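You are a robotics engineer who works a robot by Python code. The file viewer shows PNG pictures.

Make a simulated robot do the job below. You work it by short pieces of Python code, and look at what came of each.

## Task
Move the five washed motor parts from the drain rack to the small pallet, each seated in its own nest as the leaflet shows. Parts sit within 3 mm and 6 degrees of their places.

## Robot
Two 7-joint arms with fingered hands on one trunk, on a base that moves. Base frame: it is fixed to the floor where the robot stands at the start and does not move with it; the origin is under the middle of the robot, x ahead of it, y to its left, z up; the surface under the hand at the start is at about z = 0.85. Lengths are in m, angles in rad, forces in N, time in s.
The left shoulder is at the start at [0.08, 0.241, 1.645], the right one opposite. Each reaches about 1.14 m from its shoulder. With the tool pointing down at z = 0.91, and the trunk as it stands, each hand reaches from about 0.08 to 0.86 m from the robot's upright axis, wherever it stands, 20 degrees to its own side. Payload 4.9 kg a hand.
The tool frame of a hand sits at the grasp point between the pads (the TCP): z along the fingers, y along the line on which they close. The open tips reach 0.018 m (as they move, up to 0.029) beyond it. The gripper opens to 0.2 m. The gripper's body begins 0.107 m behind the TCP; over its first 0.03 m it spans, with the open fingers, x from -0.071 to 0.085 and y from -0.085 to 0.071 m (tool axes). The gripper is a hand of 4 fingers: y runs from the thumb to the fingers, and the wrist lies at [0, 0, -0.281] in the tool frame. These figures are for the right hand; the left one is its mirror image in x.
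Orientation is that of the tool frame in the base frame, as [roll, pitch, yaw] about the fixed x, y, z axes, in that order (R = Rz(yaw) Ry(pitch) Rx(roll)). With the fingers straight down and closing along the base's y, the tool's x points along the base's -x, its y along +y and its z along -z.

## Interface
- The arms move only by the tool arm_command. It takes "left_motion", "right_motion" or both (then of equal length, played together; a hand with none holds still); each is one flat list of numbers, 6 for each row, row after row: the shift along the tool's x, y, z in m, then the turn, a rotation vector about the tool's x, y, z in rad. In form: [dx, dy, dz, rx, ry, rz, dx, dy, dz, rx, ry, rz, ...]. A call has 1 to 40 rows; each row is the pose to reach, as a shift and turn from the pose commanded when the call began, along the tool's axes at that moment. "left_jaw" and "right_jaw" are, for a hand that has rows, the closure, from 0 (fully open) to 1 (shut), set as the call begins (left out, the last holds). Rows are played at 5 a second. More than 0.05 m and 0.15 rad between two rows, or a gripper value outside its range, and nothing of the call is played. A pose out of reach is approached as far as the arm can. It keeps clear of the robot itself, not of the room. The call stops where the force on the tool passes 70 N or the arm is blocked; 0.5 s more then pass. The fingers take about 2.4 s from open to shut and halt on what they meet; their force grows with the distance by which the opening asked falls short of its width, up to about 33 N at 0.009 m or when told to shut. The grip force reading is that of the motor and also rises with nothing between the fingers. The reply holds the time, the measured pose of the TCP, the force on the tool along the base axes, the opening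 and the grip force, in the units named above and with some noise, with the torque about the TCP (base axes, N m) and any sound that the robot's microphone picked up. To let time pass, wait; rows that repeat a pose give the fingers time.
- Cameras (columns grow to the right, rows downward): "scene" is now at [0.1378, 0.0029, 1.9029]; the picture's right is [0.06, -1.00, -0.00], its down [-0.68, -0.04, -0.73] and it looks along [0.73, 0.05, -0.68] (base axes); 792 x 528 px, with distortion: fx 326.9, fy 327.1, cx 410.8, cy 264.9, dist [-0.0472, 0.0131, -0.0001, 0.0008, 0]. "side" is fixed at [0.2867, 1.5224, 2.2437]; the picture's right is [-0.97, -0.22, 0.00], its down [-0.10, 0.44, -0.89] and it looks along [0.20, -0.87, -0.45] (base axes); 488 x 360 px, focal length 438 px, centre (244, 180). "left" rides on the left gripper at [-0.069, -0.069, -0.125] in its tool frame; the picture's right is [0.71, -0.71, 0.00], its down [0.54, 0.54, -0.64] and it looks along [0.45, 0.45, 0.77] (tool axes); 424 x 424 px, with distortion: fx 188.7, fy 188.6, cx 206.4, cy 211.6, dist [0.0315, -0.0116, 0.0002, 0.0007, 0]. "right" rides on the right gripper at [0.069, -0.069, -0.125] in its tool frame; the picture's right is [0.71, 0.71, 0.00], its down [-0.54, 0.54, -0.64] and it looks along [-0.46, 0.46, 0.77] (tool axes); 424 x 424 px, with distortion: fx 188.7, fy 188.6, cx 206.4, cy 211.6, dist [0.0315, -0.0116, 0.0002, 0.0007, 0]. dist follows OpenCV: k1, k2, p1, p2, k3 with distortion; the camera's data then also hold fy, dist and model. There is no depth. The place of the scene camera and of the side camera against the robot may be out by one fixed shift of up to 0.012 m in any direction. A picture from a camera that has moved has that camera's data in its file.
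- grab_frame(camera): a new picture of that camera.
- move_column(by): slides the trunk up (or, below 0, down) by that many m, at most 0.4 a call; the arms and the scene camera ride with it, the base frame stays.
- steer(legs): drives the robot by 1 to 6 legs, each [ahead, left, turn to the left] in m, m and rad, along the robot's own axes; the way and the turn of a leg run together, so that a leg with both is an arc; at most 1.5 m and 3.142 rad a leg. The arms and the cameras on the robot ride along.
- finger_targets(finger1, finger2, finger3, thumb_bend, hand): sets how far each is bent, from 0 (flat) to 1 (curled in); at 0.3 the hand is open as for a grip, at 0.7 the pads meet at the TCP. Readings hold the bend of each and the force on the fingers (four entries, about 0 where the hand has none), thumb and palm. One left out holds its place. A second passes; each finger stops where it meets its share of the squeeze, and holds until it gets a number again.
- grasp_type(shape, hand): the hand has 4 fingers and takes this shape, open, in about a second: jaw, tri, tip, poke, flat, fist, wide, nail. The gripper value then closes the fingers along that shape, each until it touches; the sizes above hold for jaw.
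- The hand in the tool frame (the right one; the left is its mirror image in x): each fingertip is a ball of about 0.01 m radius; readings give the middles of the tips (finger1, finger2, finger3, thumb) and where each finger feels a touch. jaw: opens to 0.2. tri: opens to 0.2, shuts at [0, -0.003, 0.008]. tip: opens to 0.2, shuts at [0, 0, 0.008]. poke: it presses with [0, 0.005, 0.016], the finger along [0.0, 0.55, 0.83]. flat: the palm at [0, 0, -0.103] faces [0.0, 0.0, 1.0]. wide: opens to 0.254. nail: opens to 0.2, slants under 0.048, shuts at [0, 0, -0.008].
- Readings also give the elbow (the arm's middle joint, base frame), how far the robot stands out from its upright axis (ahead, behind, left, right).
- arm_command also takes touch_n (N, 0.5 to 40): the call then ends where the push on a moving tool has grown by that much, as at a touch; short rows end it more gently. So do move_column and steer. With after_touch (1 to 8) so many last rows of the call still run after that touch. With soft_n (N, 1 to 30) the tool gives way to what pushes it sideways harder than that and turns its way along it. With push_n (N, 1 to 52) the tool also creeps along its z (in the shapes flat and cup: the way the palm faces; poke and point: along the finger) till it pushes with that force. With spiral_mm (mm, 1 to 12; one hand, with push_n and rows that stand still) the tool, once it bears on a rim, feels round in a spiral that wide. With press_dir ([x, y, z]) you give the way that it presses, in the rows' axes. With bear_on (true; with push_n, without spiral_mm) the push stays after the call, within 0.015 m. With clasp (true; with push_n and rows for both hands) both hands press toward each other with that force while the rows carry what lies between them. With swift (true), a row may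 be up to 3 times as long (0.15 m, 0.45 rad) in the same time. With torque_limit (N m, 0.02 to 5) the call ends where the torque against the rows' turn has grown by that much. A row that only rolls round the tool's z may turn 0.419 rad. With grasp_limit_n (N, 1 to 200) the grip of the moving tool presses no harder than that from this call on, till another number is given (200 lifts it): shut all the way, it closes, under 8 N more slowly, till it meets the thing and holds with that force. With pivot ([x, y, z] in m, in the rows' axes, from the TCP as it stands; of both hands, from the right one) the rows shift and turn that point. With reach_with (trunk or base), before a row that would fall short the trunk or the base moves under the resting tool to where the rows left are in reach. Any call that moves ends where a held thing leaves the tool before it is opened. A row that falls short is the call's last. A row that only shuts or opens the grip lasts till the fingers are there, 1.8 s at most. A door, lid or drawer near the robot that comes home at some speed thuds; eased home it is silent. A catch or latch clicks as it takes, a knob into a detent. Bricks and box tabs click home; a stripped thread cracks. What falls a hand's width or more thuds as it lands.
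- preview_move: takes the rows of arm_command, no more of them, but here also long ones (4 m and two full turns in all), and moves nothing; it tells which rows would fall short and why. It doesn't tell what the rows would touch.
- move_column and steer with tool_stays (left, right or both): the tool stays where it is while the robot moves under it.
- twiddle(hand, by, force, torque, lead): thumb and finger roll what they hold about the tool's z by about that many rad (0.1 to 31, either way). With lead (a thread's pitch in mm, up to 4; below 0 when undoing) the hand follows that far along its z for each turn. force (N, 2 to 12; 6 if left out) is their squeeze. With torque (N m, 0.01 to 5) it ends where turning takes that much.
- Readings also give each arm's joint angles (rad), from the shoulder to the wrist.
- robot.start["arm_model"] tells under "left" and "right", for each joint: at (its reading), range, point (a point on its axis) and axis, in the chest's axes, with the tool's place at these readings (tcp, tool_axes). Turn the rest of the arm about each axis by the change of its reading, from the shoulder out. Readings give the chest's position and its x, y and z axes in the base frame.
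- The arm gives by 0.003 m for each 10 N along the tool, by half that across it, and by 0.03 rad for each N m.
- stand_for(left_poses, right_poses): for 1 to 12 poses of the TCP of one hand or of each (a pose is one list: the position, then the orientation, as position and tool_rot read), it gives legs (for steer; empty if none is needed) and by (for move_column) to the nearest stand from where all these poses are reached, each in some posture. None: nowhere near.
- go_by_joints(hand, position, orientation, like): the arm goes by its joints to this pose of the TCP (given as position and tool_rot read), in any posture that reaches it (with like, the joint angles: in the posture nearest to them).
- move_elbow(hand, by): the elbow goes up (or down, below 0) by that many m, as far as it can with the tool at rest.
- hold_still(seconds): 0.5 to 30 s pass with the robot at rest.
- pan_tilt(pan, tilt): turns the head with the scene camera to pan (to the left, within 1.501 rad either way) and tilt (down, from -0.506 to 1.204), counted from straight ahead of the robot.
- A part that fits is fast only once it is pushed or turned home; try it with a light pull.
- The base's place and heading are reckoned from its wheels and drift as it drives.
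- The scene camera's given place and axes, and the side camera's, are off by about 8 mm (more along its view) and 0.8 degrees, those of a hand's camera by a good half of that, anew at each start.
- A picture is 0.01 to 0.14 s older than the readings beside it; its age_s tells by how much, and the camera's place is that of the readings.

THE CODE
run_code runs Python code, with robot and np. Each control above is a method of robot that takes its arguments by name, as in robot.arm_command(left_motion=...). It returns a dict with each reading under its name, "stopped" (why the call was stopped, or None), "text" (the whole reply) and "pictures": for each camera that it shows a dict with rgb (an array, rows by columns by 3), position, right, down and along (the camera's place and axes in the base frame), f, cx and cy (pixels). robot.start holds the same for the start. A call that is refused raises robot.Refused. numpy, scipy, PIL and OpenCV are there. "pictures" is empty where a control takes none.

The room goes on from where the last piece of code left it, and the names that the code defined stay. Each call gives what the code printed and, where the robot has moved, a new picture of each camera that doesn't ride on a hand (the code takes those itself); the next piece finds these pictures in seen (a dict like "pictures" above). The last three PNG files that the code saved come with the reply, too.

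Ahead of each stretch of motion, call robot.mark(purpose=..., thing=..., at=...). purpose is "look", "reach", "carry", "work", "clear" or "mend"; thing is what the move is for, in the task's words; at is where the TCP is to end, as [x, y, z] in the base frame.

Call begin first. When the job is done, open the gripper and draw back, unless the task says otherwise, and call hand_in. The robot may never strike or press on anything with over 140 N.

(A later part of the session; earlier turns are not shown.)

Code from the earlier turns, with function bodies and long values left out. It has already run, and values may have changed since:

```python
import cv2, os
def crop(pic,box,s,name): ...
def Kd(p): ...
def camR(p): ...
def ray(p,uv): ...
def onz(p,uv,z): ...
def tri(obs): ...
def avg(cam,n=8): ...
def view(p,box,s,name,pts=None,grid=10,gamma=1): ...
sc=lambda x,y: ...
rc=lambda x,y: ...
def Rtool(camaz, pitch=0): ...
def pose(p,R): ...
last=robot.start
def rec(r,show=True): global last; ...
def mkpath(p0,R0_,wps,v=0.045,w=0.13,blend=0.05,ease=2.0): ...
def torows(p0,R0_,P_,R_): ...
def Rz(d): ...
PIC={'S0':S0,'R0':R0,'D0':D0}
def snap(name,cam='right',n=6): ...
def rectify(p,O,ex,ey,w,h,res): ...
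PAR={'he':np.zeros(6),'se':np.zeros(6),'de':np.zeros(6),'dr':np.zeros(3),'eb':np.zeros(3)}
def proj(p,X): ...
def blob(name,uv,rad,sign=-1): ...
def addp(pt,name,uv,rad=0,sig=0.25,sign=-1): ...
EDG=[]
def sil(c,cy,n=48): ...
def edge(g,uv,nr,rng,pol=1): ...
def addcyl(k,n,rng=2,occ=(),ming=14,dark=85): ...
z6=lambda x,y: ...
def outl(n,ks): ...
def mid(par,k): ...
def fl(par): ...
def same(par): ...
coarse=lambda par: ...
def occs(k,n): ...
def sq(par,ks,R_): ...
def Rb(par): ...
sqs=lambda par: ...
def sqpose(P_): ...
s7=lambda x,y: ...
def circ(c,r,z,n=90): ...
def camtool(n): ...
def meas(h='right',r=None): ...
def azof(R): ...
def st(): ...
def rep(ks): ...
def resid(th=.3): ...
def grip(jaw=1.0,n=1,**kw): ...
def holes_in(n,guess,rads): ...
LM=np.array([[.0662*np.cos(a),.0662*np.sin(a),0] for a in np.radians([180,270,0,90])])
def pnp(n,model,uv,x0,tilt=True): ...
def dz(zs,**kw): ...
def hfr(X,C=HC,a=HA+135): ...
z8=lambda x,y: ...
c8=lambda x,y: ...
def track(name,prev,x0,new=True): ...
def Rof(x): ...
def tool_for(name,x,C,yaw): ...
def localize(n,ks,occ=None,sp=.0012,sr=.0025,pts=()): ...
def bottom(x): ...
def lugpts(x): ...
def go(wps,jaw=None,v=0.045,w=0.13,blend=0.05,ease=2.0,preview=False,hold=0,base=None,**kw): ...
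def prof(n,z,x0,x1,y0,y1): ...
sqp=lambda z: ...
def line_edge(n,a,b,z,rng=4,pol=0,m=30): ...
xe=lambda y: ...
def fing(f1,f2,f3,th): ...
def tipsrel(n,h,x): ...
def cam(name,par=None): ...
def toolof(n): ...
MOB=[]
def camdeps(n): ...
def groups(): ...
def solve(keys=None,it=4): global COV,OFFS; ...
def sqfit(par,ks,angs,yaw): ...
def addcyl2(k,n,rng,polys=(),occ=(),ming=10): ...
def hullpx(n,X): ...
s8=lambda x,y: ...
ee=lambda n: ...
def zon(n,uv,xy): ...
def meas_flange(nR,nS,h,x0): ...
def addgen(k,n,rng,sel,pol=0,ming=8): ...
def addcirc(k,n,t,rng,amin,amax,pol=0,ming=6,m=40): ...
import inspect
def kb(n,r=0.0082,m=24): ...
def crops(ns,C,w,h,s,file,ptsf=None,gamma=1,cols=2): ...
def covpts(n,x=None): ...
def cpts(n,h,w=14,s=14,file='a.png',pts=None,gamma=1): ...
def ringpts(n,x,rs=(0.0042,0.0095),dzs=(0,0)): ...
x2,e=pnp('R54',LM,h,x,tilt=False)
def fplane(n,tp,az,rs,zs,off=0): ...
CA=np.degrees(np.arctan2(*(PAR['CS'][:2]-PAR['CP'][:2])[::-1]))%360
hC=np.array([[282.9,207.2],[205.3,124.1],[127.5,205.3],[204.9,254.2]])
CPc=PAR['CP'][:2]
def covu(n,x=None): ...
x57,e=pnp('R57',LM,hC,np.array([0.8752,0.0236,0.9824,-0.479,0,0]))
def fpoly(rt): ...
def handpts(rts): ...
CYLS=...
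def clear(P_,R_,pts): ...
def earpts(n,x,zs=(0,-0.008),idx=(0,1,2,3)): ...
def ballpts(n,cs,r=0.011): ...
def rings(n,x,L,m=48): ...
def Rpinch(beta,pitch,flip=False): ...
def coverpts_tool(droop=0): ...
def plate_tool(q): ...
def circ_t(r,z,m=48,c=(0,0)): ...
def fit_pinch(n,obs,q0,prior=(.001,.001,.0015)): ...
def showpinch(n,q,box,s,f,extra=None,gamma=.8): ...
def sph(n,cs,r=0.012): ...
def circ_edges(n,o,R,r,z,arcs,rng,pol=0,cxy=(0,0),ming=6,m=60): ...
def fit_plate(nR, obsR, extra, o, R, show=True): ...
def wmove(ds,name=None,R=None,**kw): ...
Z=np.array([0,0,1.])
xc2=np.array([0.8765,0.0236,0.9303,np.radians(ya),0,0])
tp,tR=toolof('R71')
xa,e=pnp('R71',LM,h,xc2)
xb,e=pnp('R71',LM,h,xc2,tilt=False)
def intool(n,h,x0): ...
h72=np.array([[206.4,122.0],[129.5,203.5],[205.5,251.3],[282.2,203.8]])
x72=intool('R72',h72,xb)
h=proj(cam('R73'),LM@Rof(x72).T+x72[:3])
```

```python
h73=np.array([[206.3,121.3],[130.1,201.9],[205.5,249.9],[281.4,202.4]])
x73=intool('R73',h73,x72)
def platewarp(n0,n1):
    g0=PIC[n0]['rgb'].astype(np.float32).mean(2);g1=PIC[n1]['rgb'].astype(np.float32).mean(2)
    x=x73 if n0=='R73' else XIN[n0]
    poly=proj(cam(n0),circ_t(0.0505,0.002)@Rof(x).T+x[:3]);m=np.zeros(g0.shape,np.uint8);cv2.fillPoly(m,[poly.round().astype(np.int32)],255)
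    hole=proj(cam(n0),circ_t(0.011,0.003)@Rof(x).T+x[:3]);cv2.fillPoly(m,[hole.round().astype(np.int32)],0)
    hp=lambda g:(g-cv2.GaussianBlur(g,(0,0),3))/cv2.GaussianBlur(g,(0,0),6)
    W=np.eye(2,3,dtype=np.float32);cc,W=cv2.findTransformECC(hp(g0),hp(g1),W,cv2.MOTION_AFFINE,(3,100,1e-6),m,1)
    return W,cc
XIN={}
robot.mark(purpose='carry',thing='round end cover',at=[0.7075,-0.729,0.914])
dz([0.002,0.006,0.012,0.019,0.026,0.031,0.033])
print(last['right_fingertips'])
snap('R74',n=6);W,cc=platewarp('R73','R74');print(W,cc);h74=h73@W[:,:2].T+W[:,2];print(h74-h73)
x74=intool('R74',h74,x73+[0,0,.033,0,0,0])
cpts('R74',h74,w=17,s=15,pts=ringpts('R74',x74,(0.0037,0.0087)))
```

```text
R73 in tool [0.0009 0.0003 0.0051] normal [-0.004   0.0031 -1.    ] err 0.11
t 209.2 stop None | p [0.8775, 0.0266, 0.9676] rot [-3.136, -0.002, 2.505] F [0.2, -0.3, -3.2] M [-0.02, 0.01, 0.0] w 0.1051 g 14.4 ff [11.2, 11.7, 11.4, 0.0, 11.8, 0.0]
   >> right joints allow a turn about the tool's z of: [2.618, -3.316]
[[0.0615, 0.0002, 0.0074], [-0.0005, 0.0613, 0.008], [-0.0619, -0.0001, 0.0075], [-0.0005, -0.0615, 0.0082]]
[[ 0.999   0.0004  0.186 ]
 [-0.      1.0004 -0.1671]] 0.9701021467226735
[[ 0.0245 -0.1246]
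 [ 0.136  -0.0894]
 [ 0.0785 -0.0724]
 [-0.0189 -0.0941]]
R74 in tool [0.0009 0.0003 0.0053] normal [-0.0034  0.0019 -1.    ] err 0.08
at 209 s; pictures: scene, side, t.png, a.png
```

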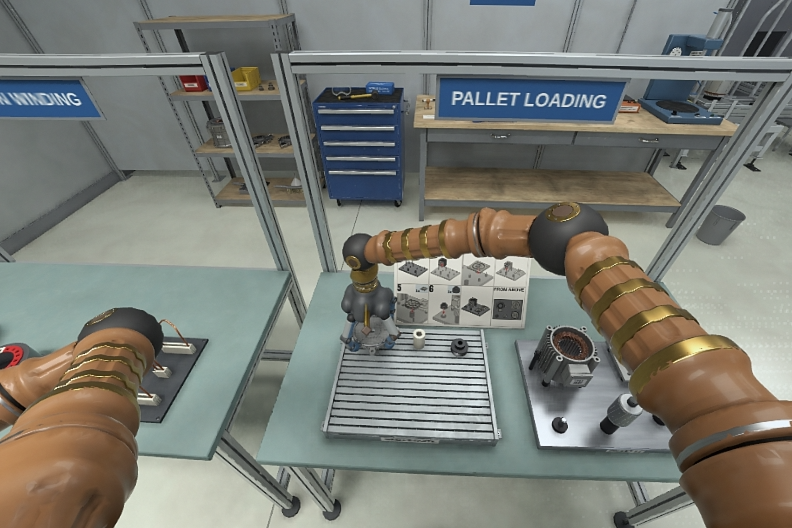

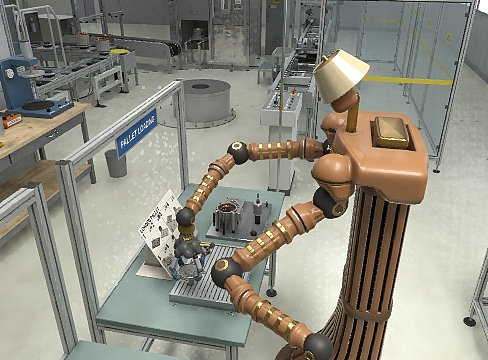

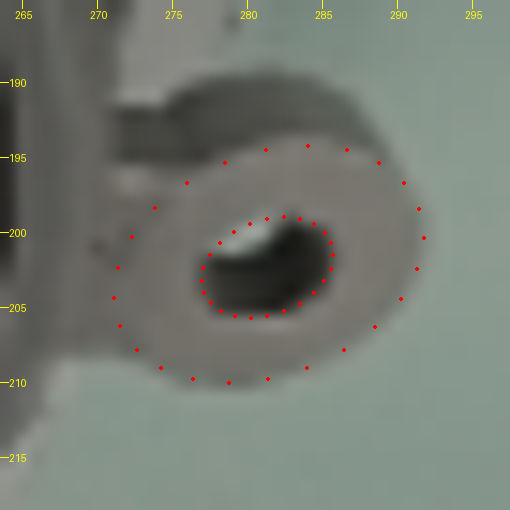

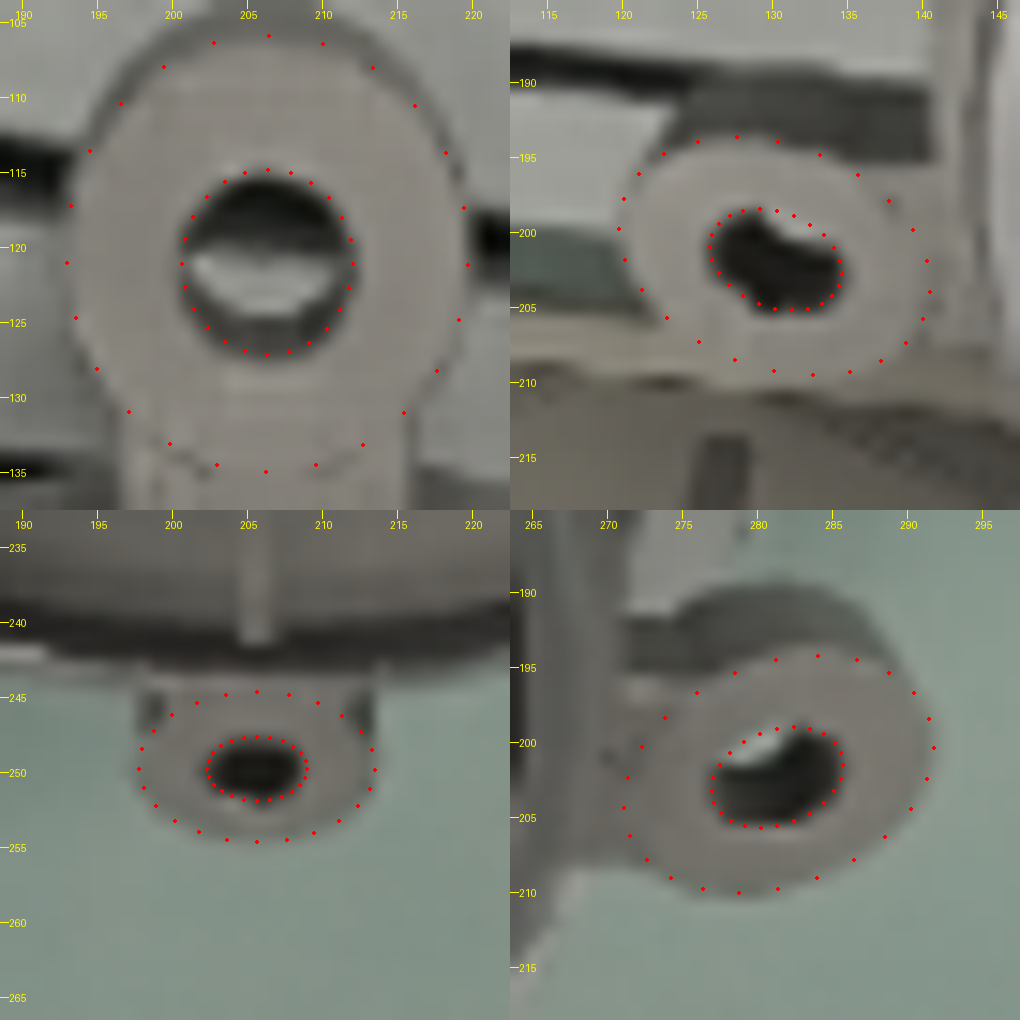

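```python
del CYLS['cover']
wps=[((0.80,-0.02,0.985),Rtool(194)),((0.735,-0.24,1.02),Rtool(207))]
p0,R0=meas();P_,R_=mkpath(p0,R0,wps,v=0.03,blend=0.08,ease=3)
a=np.linspace(0,2*np.pi,24,endpoint=False);HC=np.r_[handpts([0.062]*4),np.c_[0.066*np.cos(a),0.066*np.sin(a),0*a+0.009,0*a+0.009]]
print(len(P_),clear(P_,R_,HC))
go(wps,v=0.03,blend=0.08,ease=3,base=(p0,R0))
print(last['right_fingertips'])
snap('R75',n=4);W,cc=platewarp('R73','R75');h75=h73@W[:,:2].T+W[:,2];print(cc,h75-h73)
x75=intool('R75',h75,np.r_[meas()[0],np.radians(27),0,0])
```

```text
14 {'peg': (0.0256, 2, 76), 'sleeve': (0.0339, 2, 82), 'rack': (0.0601, 0, 16), 'PH': (0.0859, 9, 33), 'leaflet': (0.091, 0, 79), 'PB': (0.0927, 8, 81)}
t 212.4 stop None | p [0.7351, -0.2384, 1.0194] rot [3.137, 0.003, 2.823] F [-0.1, 0.2, -2.4] M [0.03, -0.01, -0.02] w 0.105 g 13.8 ff [10.9, 11.5, 11.4, 0.0, 11.7, 0.0]
   >> right joints allow a turn about the tool's z of: [2.793, -3.142]
[[0.0615, 0.0002, 0.0074], [-0.0005, 0.0613, 0.008], [-0.0619, -0.0001, 0.0075], [-0.0005, -0.0615, 0.0082]]
0.9105897783239736 [[-0.0892  0.2876]
 [ 0.1646  0.1255]
 [ 0.1145 -0.1538]
 [-0.0867 -0.1052]]
R75 in tool [0.0008 0.0004 0.0054] normal [-0.0051  0.0053 -1.    ] err 0.12
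at 212 s; pictures: scene, side
```

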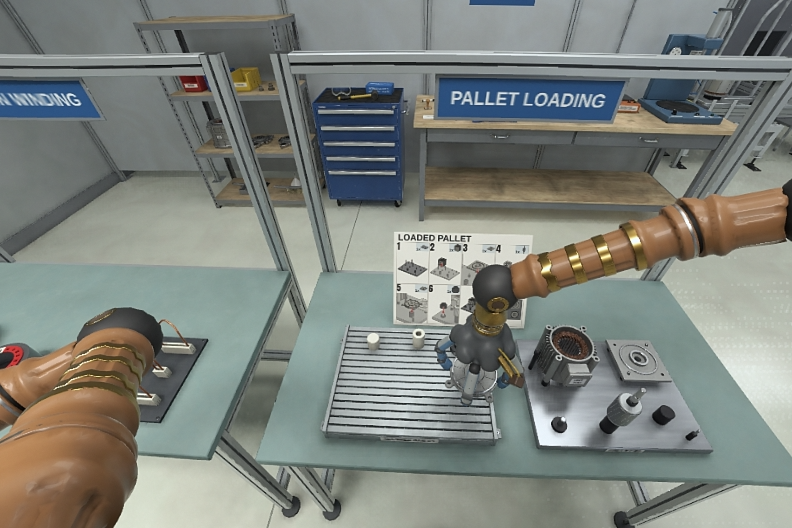

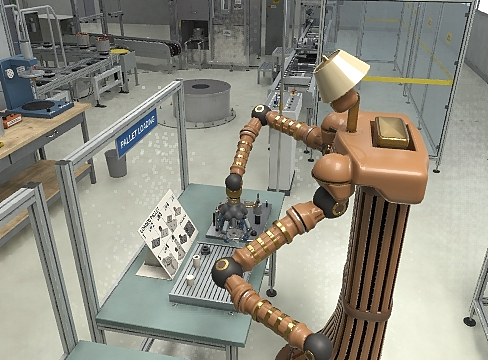

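```python
CY=CA-180
xs=x75.copy();tp,tR=toolof('R75');xs[4:]=0
pH,RH=tool_for('R75',xs,[CPc[0],CPc[1],0.931],CY);RH=Rtool(azof(RH));print(pH,azof(RH))
wps=[((0.725,-0.42,1.112),Rtool(215)),((pH[0],pH[1]-0.002,1.112),RH),(pH,RH)]
p0,R0=meas();P_,R_=mkpath(p0,R0,wps,v=0.03,blend=0.035,ease=3);print(len(P_),clear(P_,R_,HC))
if list(clear(P_,R_,HC).values())[0][0]>0.012:
    go(wps,v=0.03,blend=0.035,ease=3,hold=1,base=(p0,R0))
    st();snap('R76',n=6);snap('S30','scene',n=6)
    view(PIC['R76'],(80,70,340,290),4,'a.png',grid=20,pts=outl('R76',['CS','CP']))
    view(PIC['S30'],(625,370,725,460),10,'b.png',pts=outl('S30',['CS','CP']))
```

```text
[ 0.7083 -0.7295  0.9364] 226.09059102101298
26 {'rotorcore': (0.0228, 25, 25), 'flange': (0.026, 25, 33), 'rotorshaft': (0.027, 11, 88), 'pallet': (0.0457, 25, 0), 'table': (0.0614, 25, 0), 'housing': (0.0768, 5, 83)}
t 218.9 stop None | p [0.7108, -0.7278, 0.9328] rot [3.141, 0.0, -3.122] F [-0.3, 1.0, -2.5] M [0.0, 0.01, 0.03] w 0.1049 g 14.7 ff [11.1, 12.1, 12.1, 0.0, 11.4, 0.0]
   >> right joints allow a turn about the tool's z of: [4.887, -1.745]
tool [ 0.71   -0.7288  0.934 ] camaz 226.11 zaxis [-0.0006  0.0012 -1.    ]
at 219 s; pictures: scene, side, a.png, b.png
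```

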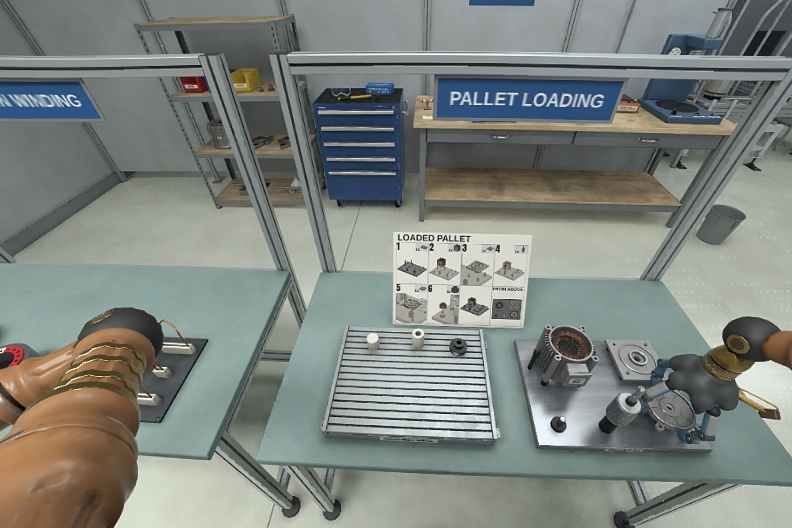

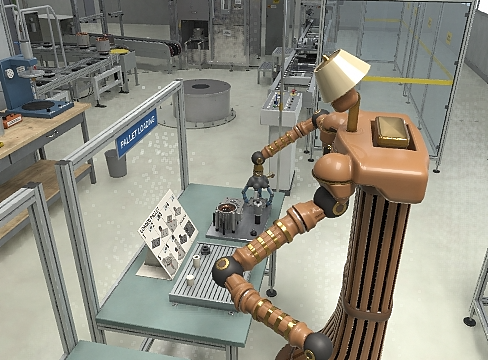

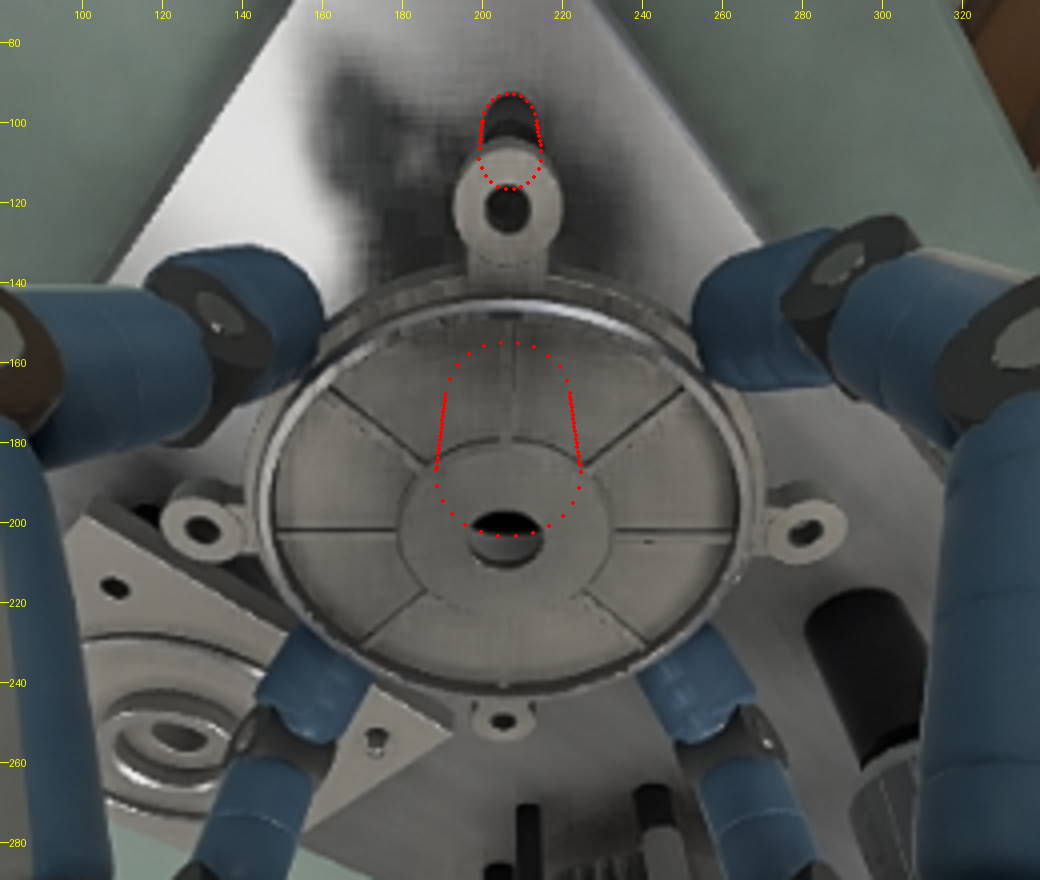

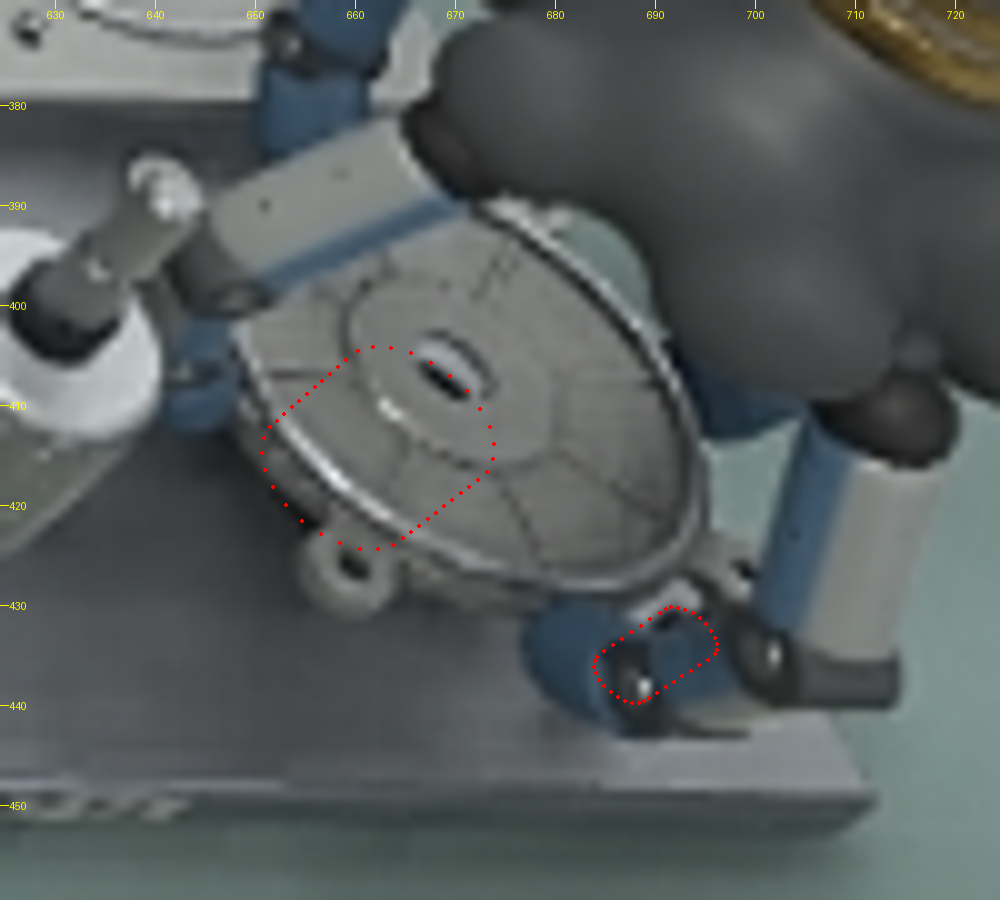

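```python
def meas_cover(nR,nS,x0,first=True):
    W,cc=platewarp('R73',nR);h=h73@W[:,:2].T+W[:,2]
    hb=holes_in(nR,h,[8,6,4.5,6]);print('cc %.2f'%cc,np.round(h,1).tolist(),np.round(hb-h,1).tolist())
    k='x'+nR;PAR[k]=intool(nR,h,x0);MOB[:]=[m for m in MOB if m[0]!=k];MOB.append((k,nR,LM,h,.15))
    camdeps(nR);camdeps(nS)
    for rng in (2.5,1.3):
        x=PAR[k];ear=hullpx(nR,np.r_[circ_t(0.0095,0,16,(-0.0662,0)),circ_t(0.0095,-0.008,16,(-0.0662,0))]@Rof(x).T+x[:3])
        addcyl2('CS',nR,rng,[ear],ming=6)
        addgen('K',nR,rng,lambda uv,t:(t<0.8)&(uv[:,0]<307),pol=1,ming=8)
        hole=proj(cam(nR),circ_t(0.0062,0.002,24)@Rof(x).T+x[:3]).astype(np.float32)
        e=addcirc('CP',nR,1.0,rng,46-30,46+30,pol=1,m=30);ok=np.array([cv2.pointPolygonTest(hole,(float(a),float(b)),True)>1 for a,b in e[4]],bool)
        EDG[:]=[q_ for q_ in EDG if not(q_[0]=='CP' and q_[1]==nR)]
        if ok.sum()>3: EDG.append(e[:2]+tuple(a[ok] for a in e[2:]))
        addcyl2('PD',nS,1.3);addgen('K',nS,1.3,lambda uv,t:t<0.45,pol=1)
        solve([k,'@'+nR,'@'+nS],3)
    x=PAR[k];ear=x[:3]+Rof(x)@LM[0]
    print('@',PAR['@'+nR]);print('centre-CP',x[:2]-CPc,'ear-CS',ear[:2]-PAR['CS'][:2],'z',x[2],'yaw',np.degrees(x[3])-CY,'tilt',x[4:]);return x
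x76=meas_cover('R76','S30',np.r_[CPc,0.929,np.radians(CY),0,0])
view(PIC['R76'],(180,85,232,140),18,'a.png',grid=5,gamma=.55,pts=np.r_[outl('R76',['CS']),ringpts('R76',x76,(0.0037,0.0087))])
view(PIC['R76'],(180,175,232,225),18,'b.png',grid=5,gamma=.7,pts=np.r_[outl('R76',['CP']),proj(cam('R76'),circ_t(0.008,0.003,24)@Rof(x76).T+x76[:3])])
view(PIC['S30'],(645,392,710,445),16,'c.png',grid=5,pts=np.r_[outl('S30',['CS','CP']),ringpts('S30',x76,(0.0087,),(0,))[::2],proj(cam('S30'),circ_t(0.008,0.003,12)@Rof(x76).T+x76[:3])])
```

```text
cc 0.79 [[205.9, 122.5], [130.1, 202.0], [205.5, 249.6], [281.0, 202.8]] [[0.6, -0.8], [0.1, 0.1], [-0.1, 0.4], [0.1, 0.1]]
R76 in tool [0.0003 0.0005 0.0054] normal [-0.0145  0.0076 -0.9999] err 0.18
rms 0.309 n=201
rms 0.308 n=201
@ [ 0.0003  0.0002 -0.     -0.0013  0.     -0.0024]
centre-CP [0.0026 0.0006] ear-CS [0.0024 0.0006] z 0.928544814035868 yaw -0.12160012713588486 tilt [-0.0079  0.015 ]
at 219 s; pictures: a.png, b.png, c.png
```

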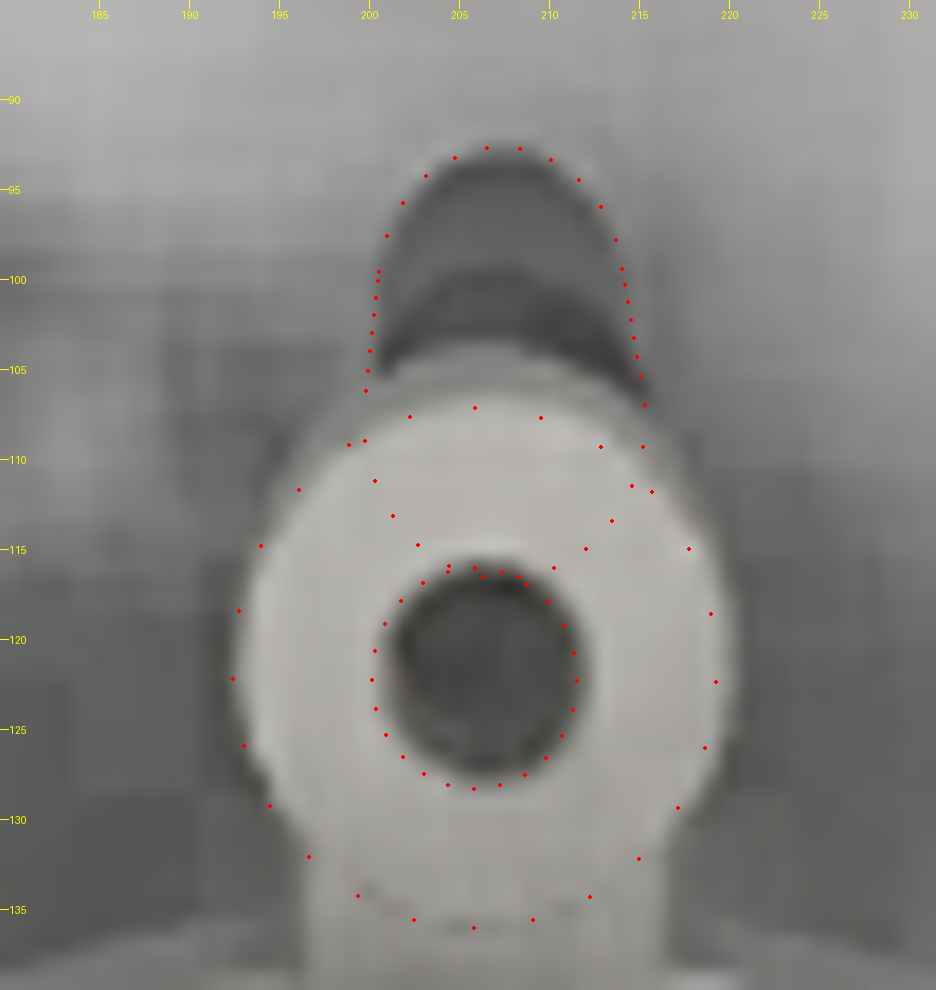

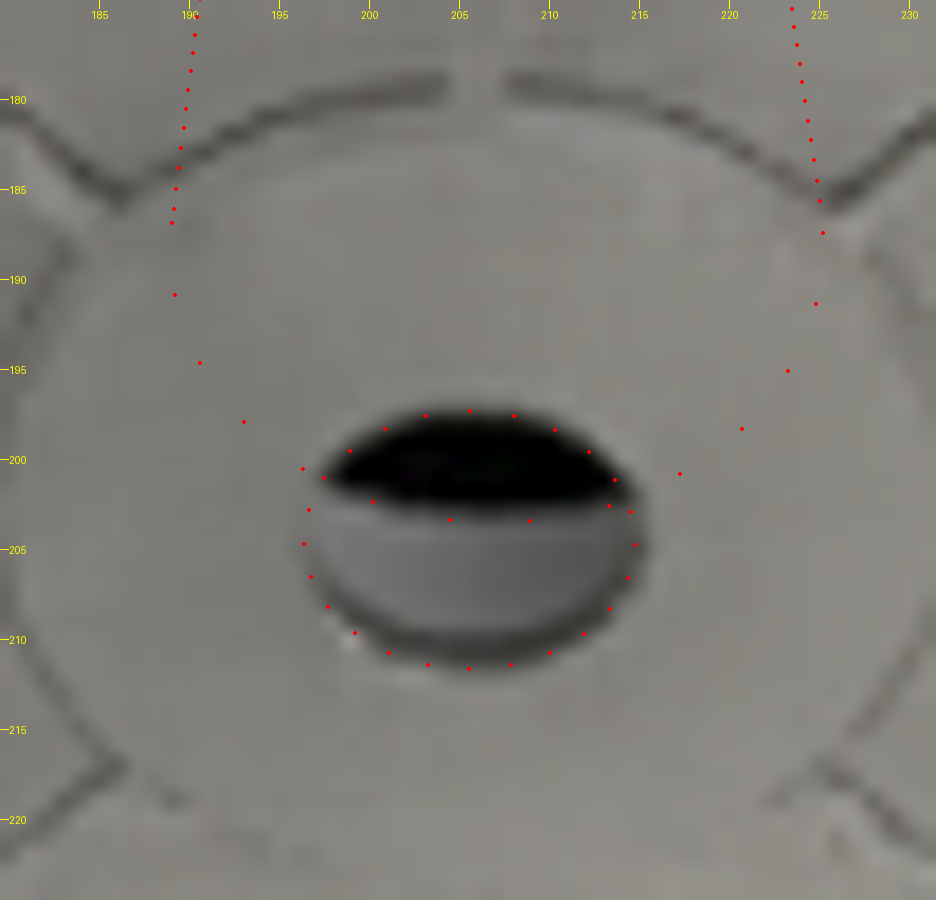

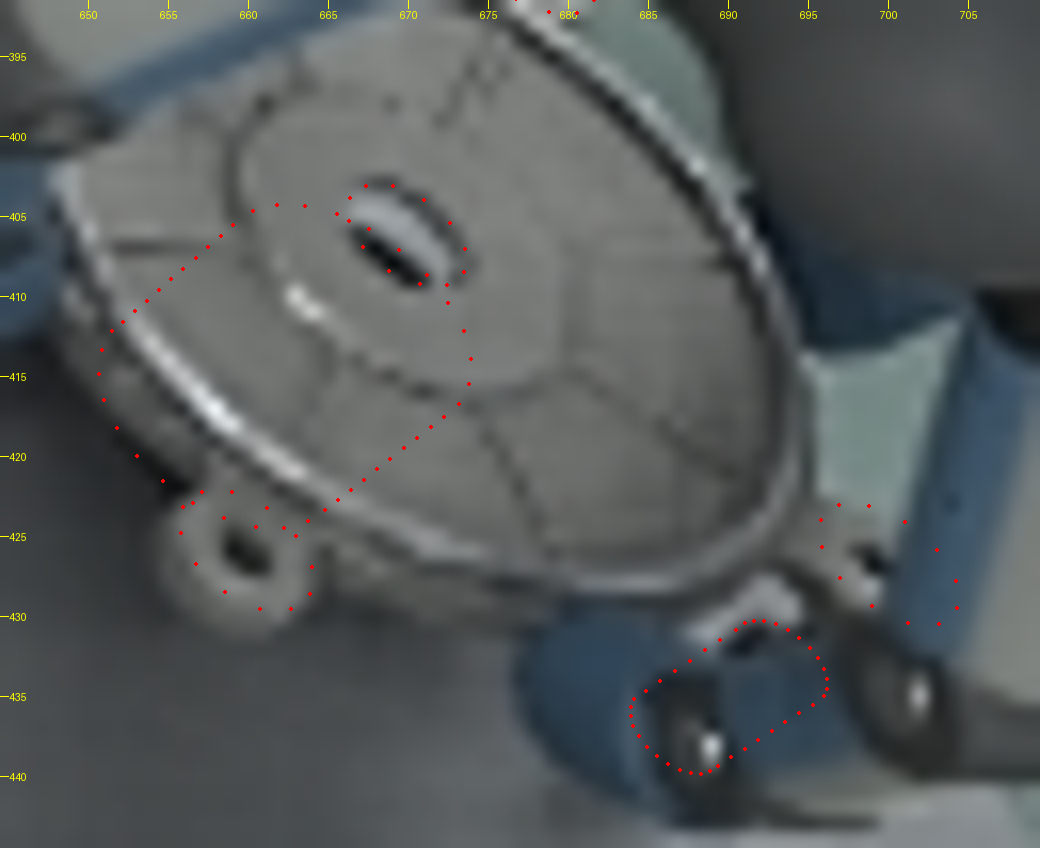

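```python
src=inspect.getsource(meas_cover).replace("k='x'+nR;PAR[k]","h=np.where(np.linalg.norm(hb-h,axis=1,keepdims=True)<1.6,hb,h);k='x'+nR;PAR[k]");exec(src)
x76=meas_cover('R76','S30',x76)
d=np.r_[-0.85*(x76[:2]-CPc),-0.003]
wmove([d*0.5,d,d],R=toolof('R76')[1])
snap('R77',n=6);snap('S31','scene',n=6)
x77=meas_cover('R77','S31',x76+np.r_[d,0,0,0])
view(PIC['R77'],(180,85,232,140),18,'a.png',grid=5,gamma=.55,pts=np.r_[outl('R77',['CS']),ringpts('R77',x77,(0.0037,0.0087))])
```

```text
cc 0.79 [[205.9, 122.5], [130.1, 202.0], [205.5, 249.6], [281.0, 202.8]] [[0.6, -0.8], [0.1, 0.1], [-0.1, 0.4], [0.1, 0.1]]
R76 in tool [0.0006 0.0005 0.0052] normal [-0.0041  0.003  -1.    ] err 0.03
rms 0.254 n=200
rms 0.254 n=200
@ [ 0.0004  0.0002 -0.     -0.0013  0.0001 -0.0023]
centre-CP [0.0023 0.0005] ear-CS [0.002  0.0008] z 0.9286982104615791 yaw -0.3115652491265095 tilt [-0.0031  0.0047]
t 220.0 stop None | p [0.7081, -0.7289, 0.9292] rot [3.141, -0.002, -3.114] F [0.2, 0.7, -2.7] M [0.01, 0.03, -0.04] w 0.1049 g 14.0 ff [11.1, 12.0, 12.2, 0.1, 11.4, 0.0]
   >> right joints allow a turn about the tool's z of: [4.887, -1.745]
cc 0.80 [[205.9, 122.5], [130.1, 202.0], [205.5, 249.6], [281.0, 202.8]] [[0.7, -0.5], [0.1, 0.1], [-0.0, 0.4], [0.1, 0.1]]
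R77 in tool [0.0006 0.0006 0.0053] normal [-0.0053  0.0042 -1.    ] err 0.05
rms 0.251 n=190
rms 0.252 n=191
@ [-0.      0.0003 -0.0003 -0.0015  0.0008  0.0003]
centre-CP [0.     0.0002] ear-CS [0.0001 0.0001] z 0.924163552549844 yaw 0.1691720242072563 tilt [-0.003   0.0052]
at 220 s; pictures: scene, side, a.png
```

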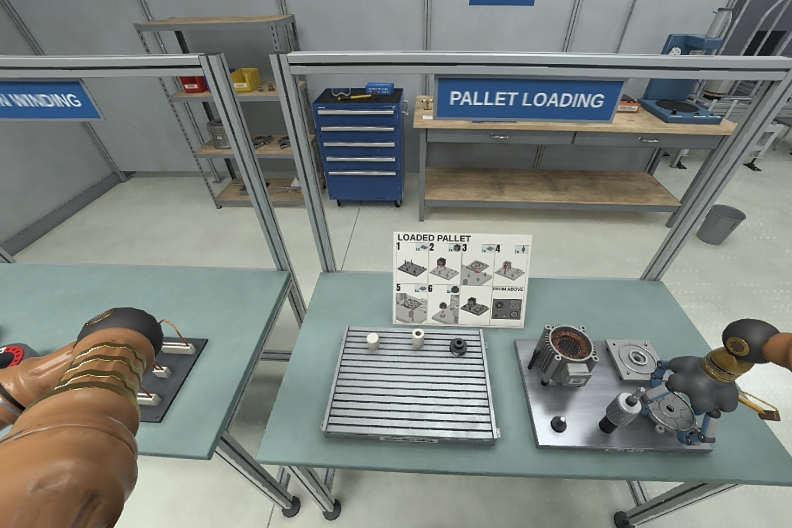

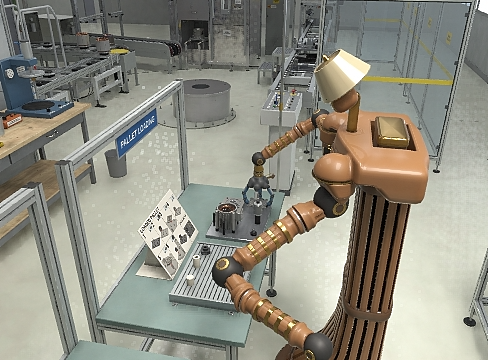

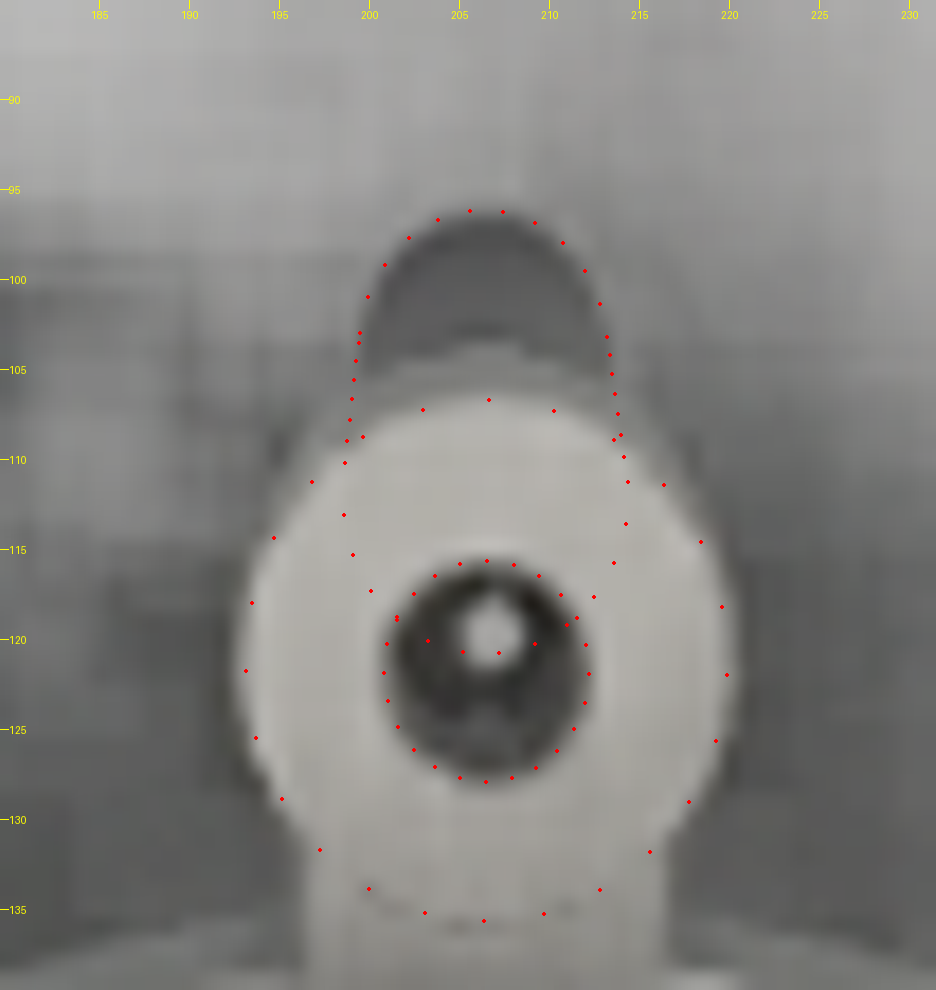

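```python
wmove([-Z*z for z in [0.002,0.0045,0.007,0.0095,0.012,0.014,0.016,0.018,0.0195]],R=toolof('R77')[1],touch_n=4)
snap('R78',n=6);snap('S32','scene',n=6)
x78=meas_cover('R78','S32',x77-[0,0,.014,0,0,0])
view(PIC['R78'],(80,70,340,290),4,'a.png',grid=20,gamma=.7)
```

```text
t 221.9 stop stopped in row 7 (right hand): the force on the tool changed by as much as was asked; the commanded pose now lies on the row's line, as far along as the tool got | p [0.7075, -0.7299, 0.9181] rot [3.141, 0.0, -3.116] F [0.2, 1.6, -2.1] M [-0.01, 0.01, 0.0] w 0.1049 g 13.7 ff [11.5, 12.9, 11.5, 0.1, 12.5, 0.0]
   >> right joints allow a turn about the tool's z of: [4.887, -1.745]
   >> stopped in row 7 (right hand): the force on the tool changed by as much as was asked; the commanded pose now lies on the row's line, as far along as the tool got
cc 0.81 [[205.4, 122.1], [130.1, 202.2], [205.8, 249.6], [281.2, 202.3]] [[-1.0, -2.1], [0.1, 0.3], [-0.1, 0.4], [0.2, 0.2]]
R78 in tool [0.0005 0.0004 0.0051] normal [-0.0096  0.0044 -0.9999] err 0.13
rms 0.264 n=163
rms 0.255 n=161
@ [-0.0004 -0.0007 -0.0001 -0.0007  0.0008 -0.0004]
centre-CP [-0.0001 -0.0006] ear-CS [ 0.0004 -0.0011] z 0.9134079277213141 yaw 0.5906397122855935 tilt [-0.0036  0.0105]
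at 222 s; pictures: scene, side, a.png
```

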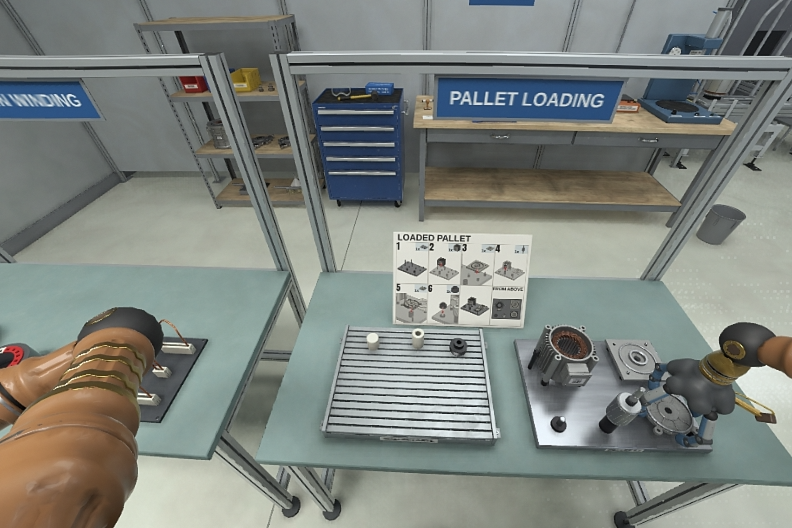

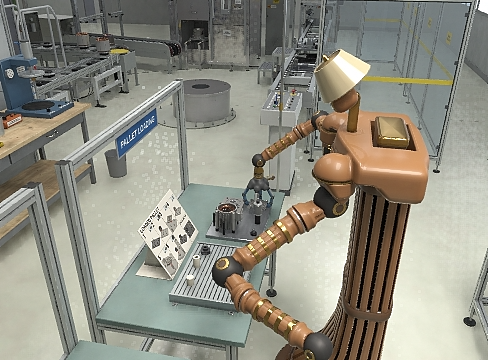

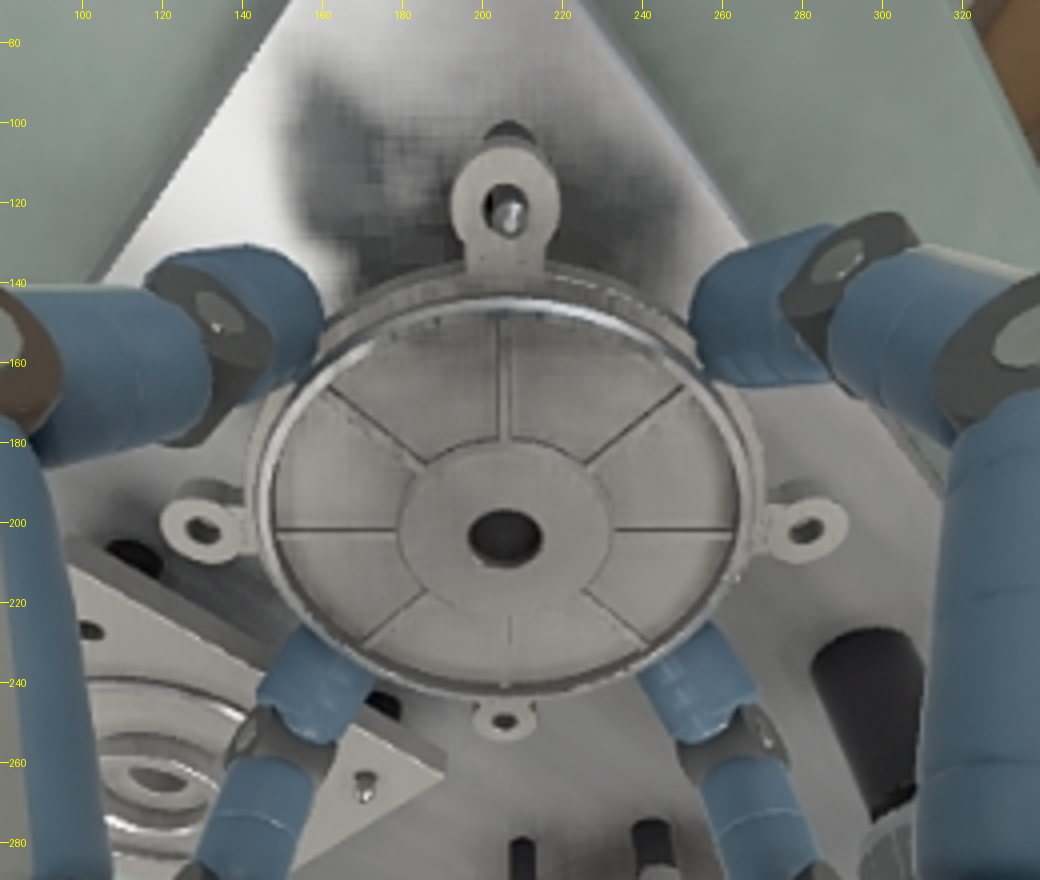

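```python
wmove([-Z*0.0015+[0,0.0003,0],-Z*0.003+[0,0.0005,0]],R=toolof('R78')[1])
robot.mark(purpose='clear',thing='round end cover',at=[0.7075,-0.729,1.11])
grip(0.38,n=2,grasp_limit_n=200)
snap('R79',n=6);snap('S33','scene',n=6)
x79=meas_cover('R79','S33',x78)
view(PIC['R79'],(80,70,340,290),4,'a.png',grid=20,gamma=.7)
cpts('R79',proj(cam('R79'),LM@Rof(x79).T+x79[:3]),w=17,s=15,file='b.png',pts=ringpts('R79',x79,(0.0037,0.0087)))
```

```text
t 222.4 stop None | p [0.7075, -0.7297, 0.9177] rot [-3.14, 0.0, -3.116] F [0.3, -0.8, 4.5] M [-0.03, -0.04, 0.04] w 0.105 g 14.1 ff [11.6, 12.6, 11.6, 0.0, 13.3, 0.0]
   >> right joints allow a turn about the tool's z of: [4.887, -1.745]
t 224.7 stop None | p [0.7075, -0.7298, 0.9179] rot [3.141, -0.002, -3.116] F [-0.4, 0.3, -0.2] M [0.01, 0.02, -0.02] w 0.1236 g 0.1 ff [0.1, 0.0, 0.0, 0.0, 0.0, 0.0]
   >> right joints allow a turn about the tool's z of: [4.887, -1.745]
cc 0.76 [[205.7, 122.5], [129.9, 202.2], [205.5, 249.8], [281.1, 202.8]] [[-0.5, -2.5], [0.1, 0.5], [-0.1, 0.4], [-0.0, -0.0]]
R79 in tool [0.0003 0.0005 0.005 ] normal [-0.0069  0.0066 -1.    ] err 0.15
rms 0.275 n=165
rms 0.271 n=163
@ [-0.0004 -0.0007 -0.0001 -0.0006  0.0006 -0.0003]
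centre-CP [ 0.     -0.0004] ear-CS [ 0.0003 -0.0008] z 0.9133082855860994 yaw 0.3905081068149485 tilt [-0.0055  0.0079]
at 225 s; pictures: scene, side, a.png, t.png, b.png
```

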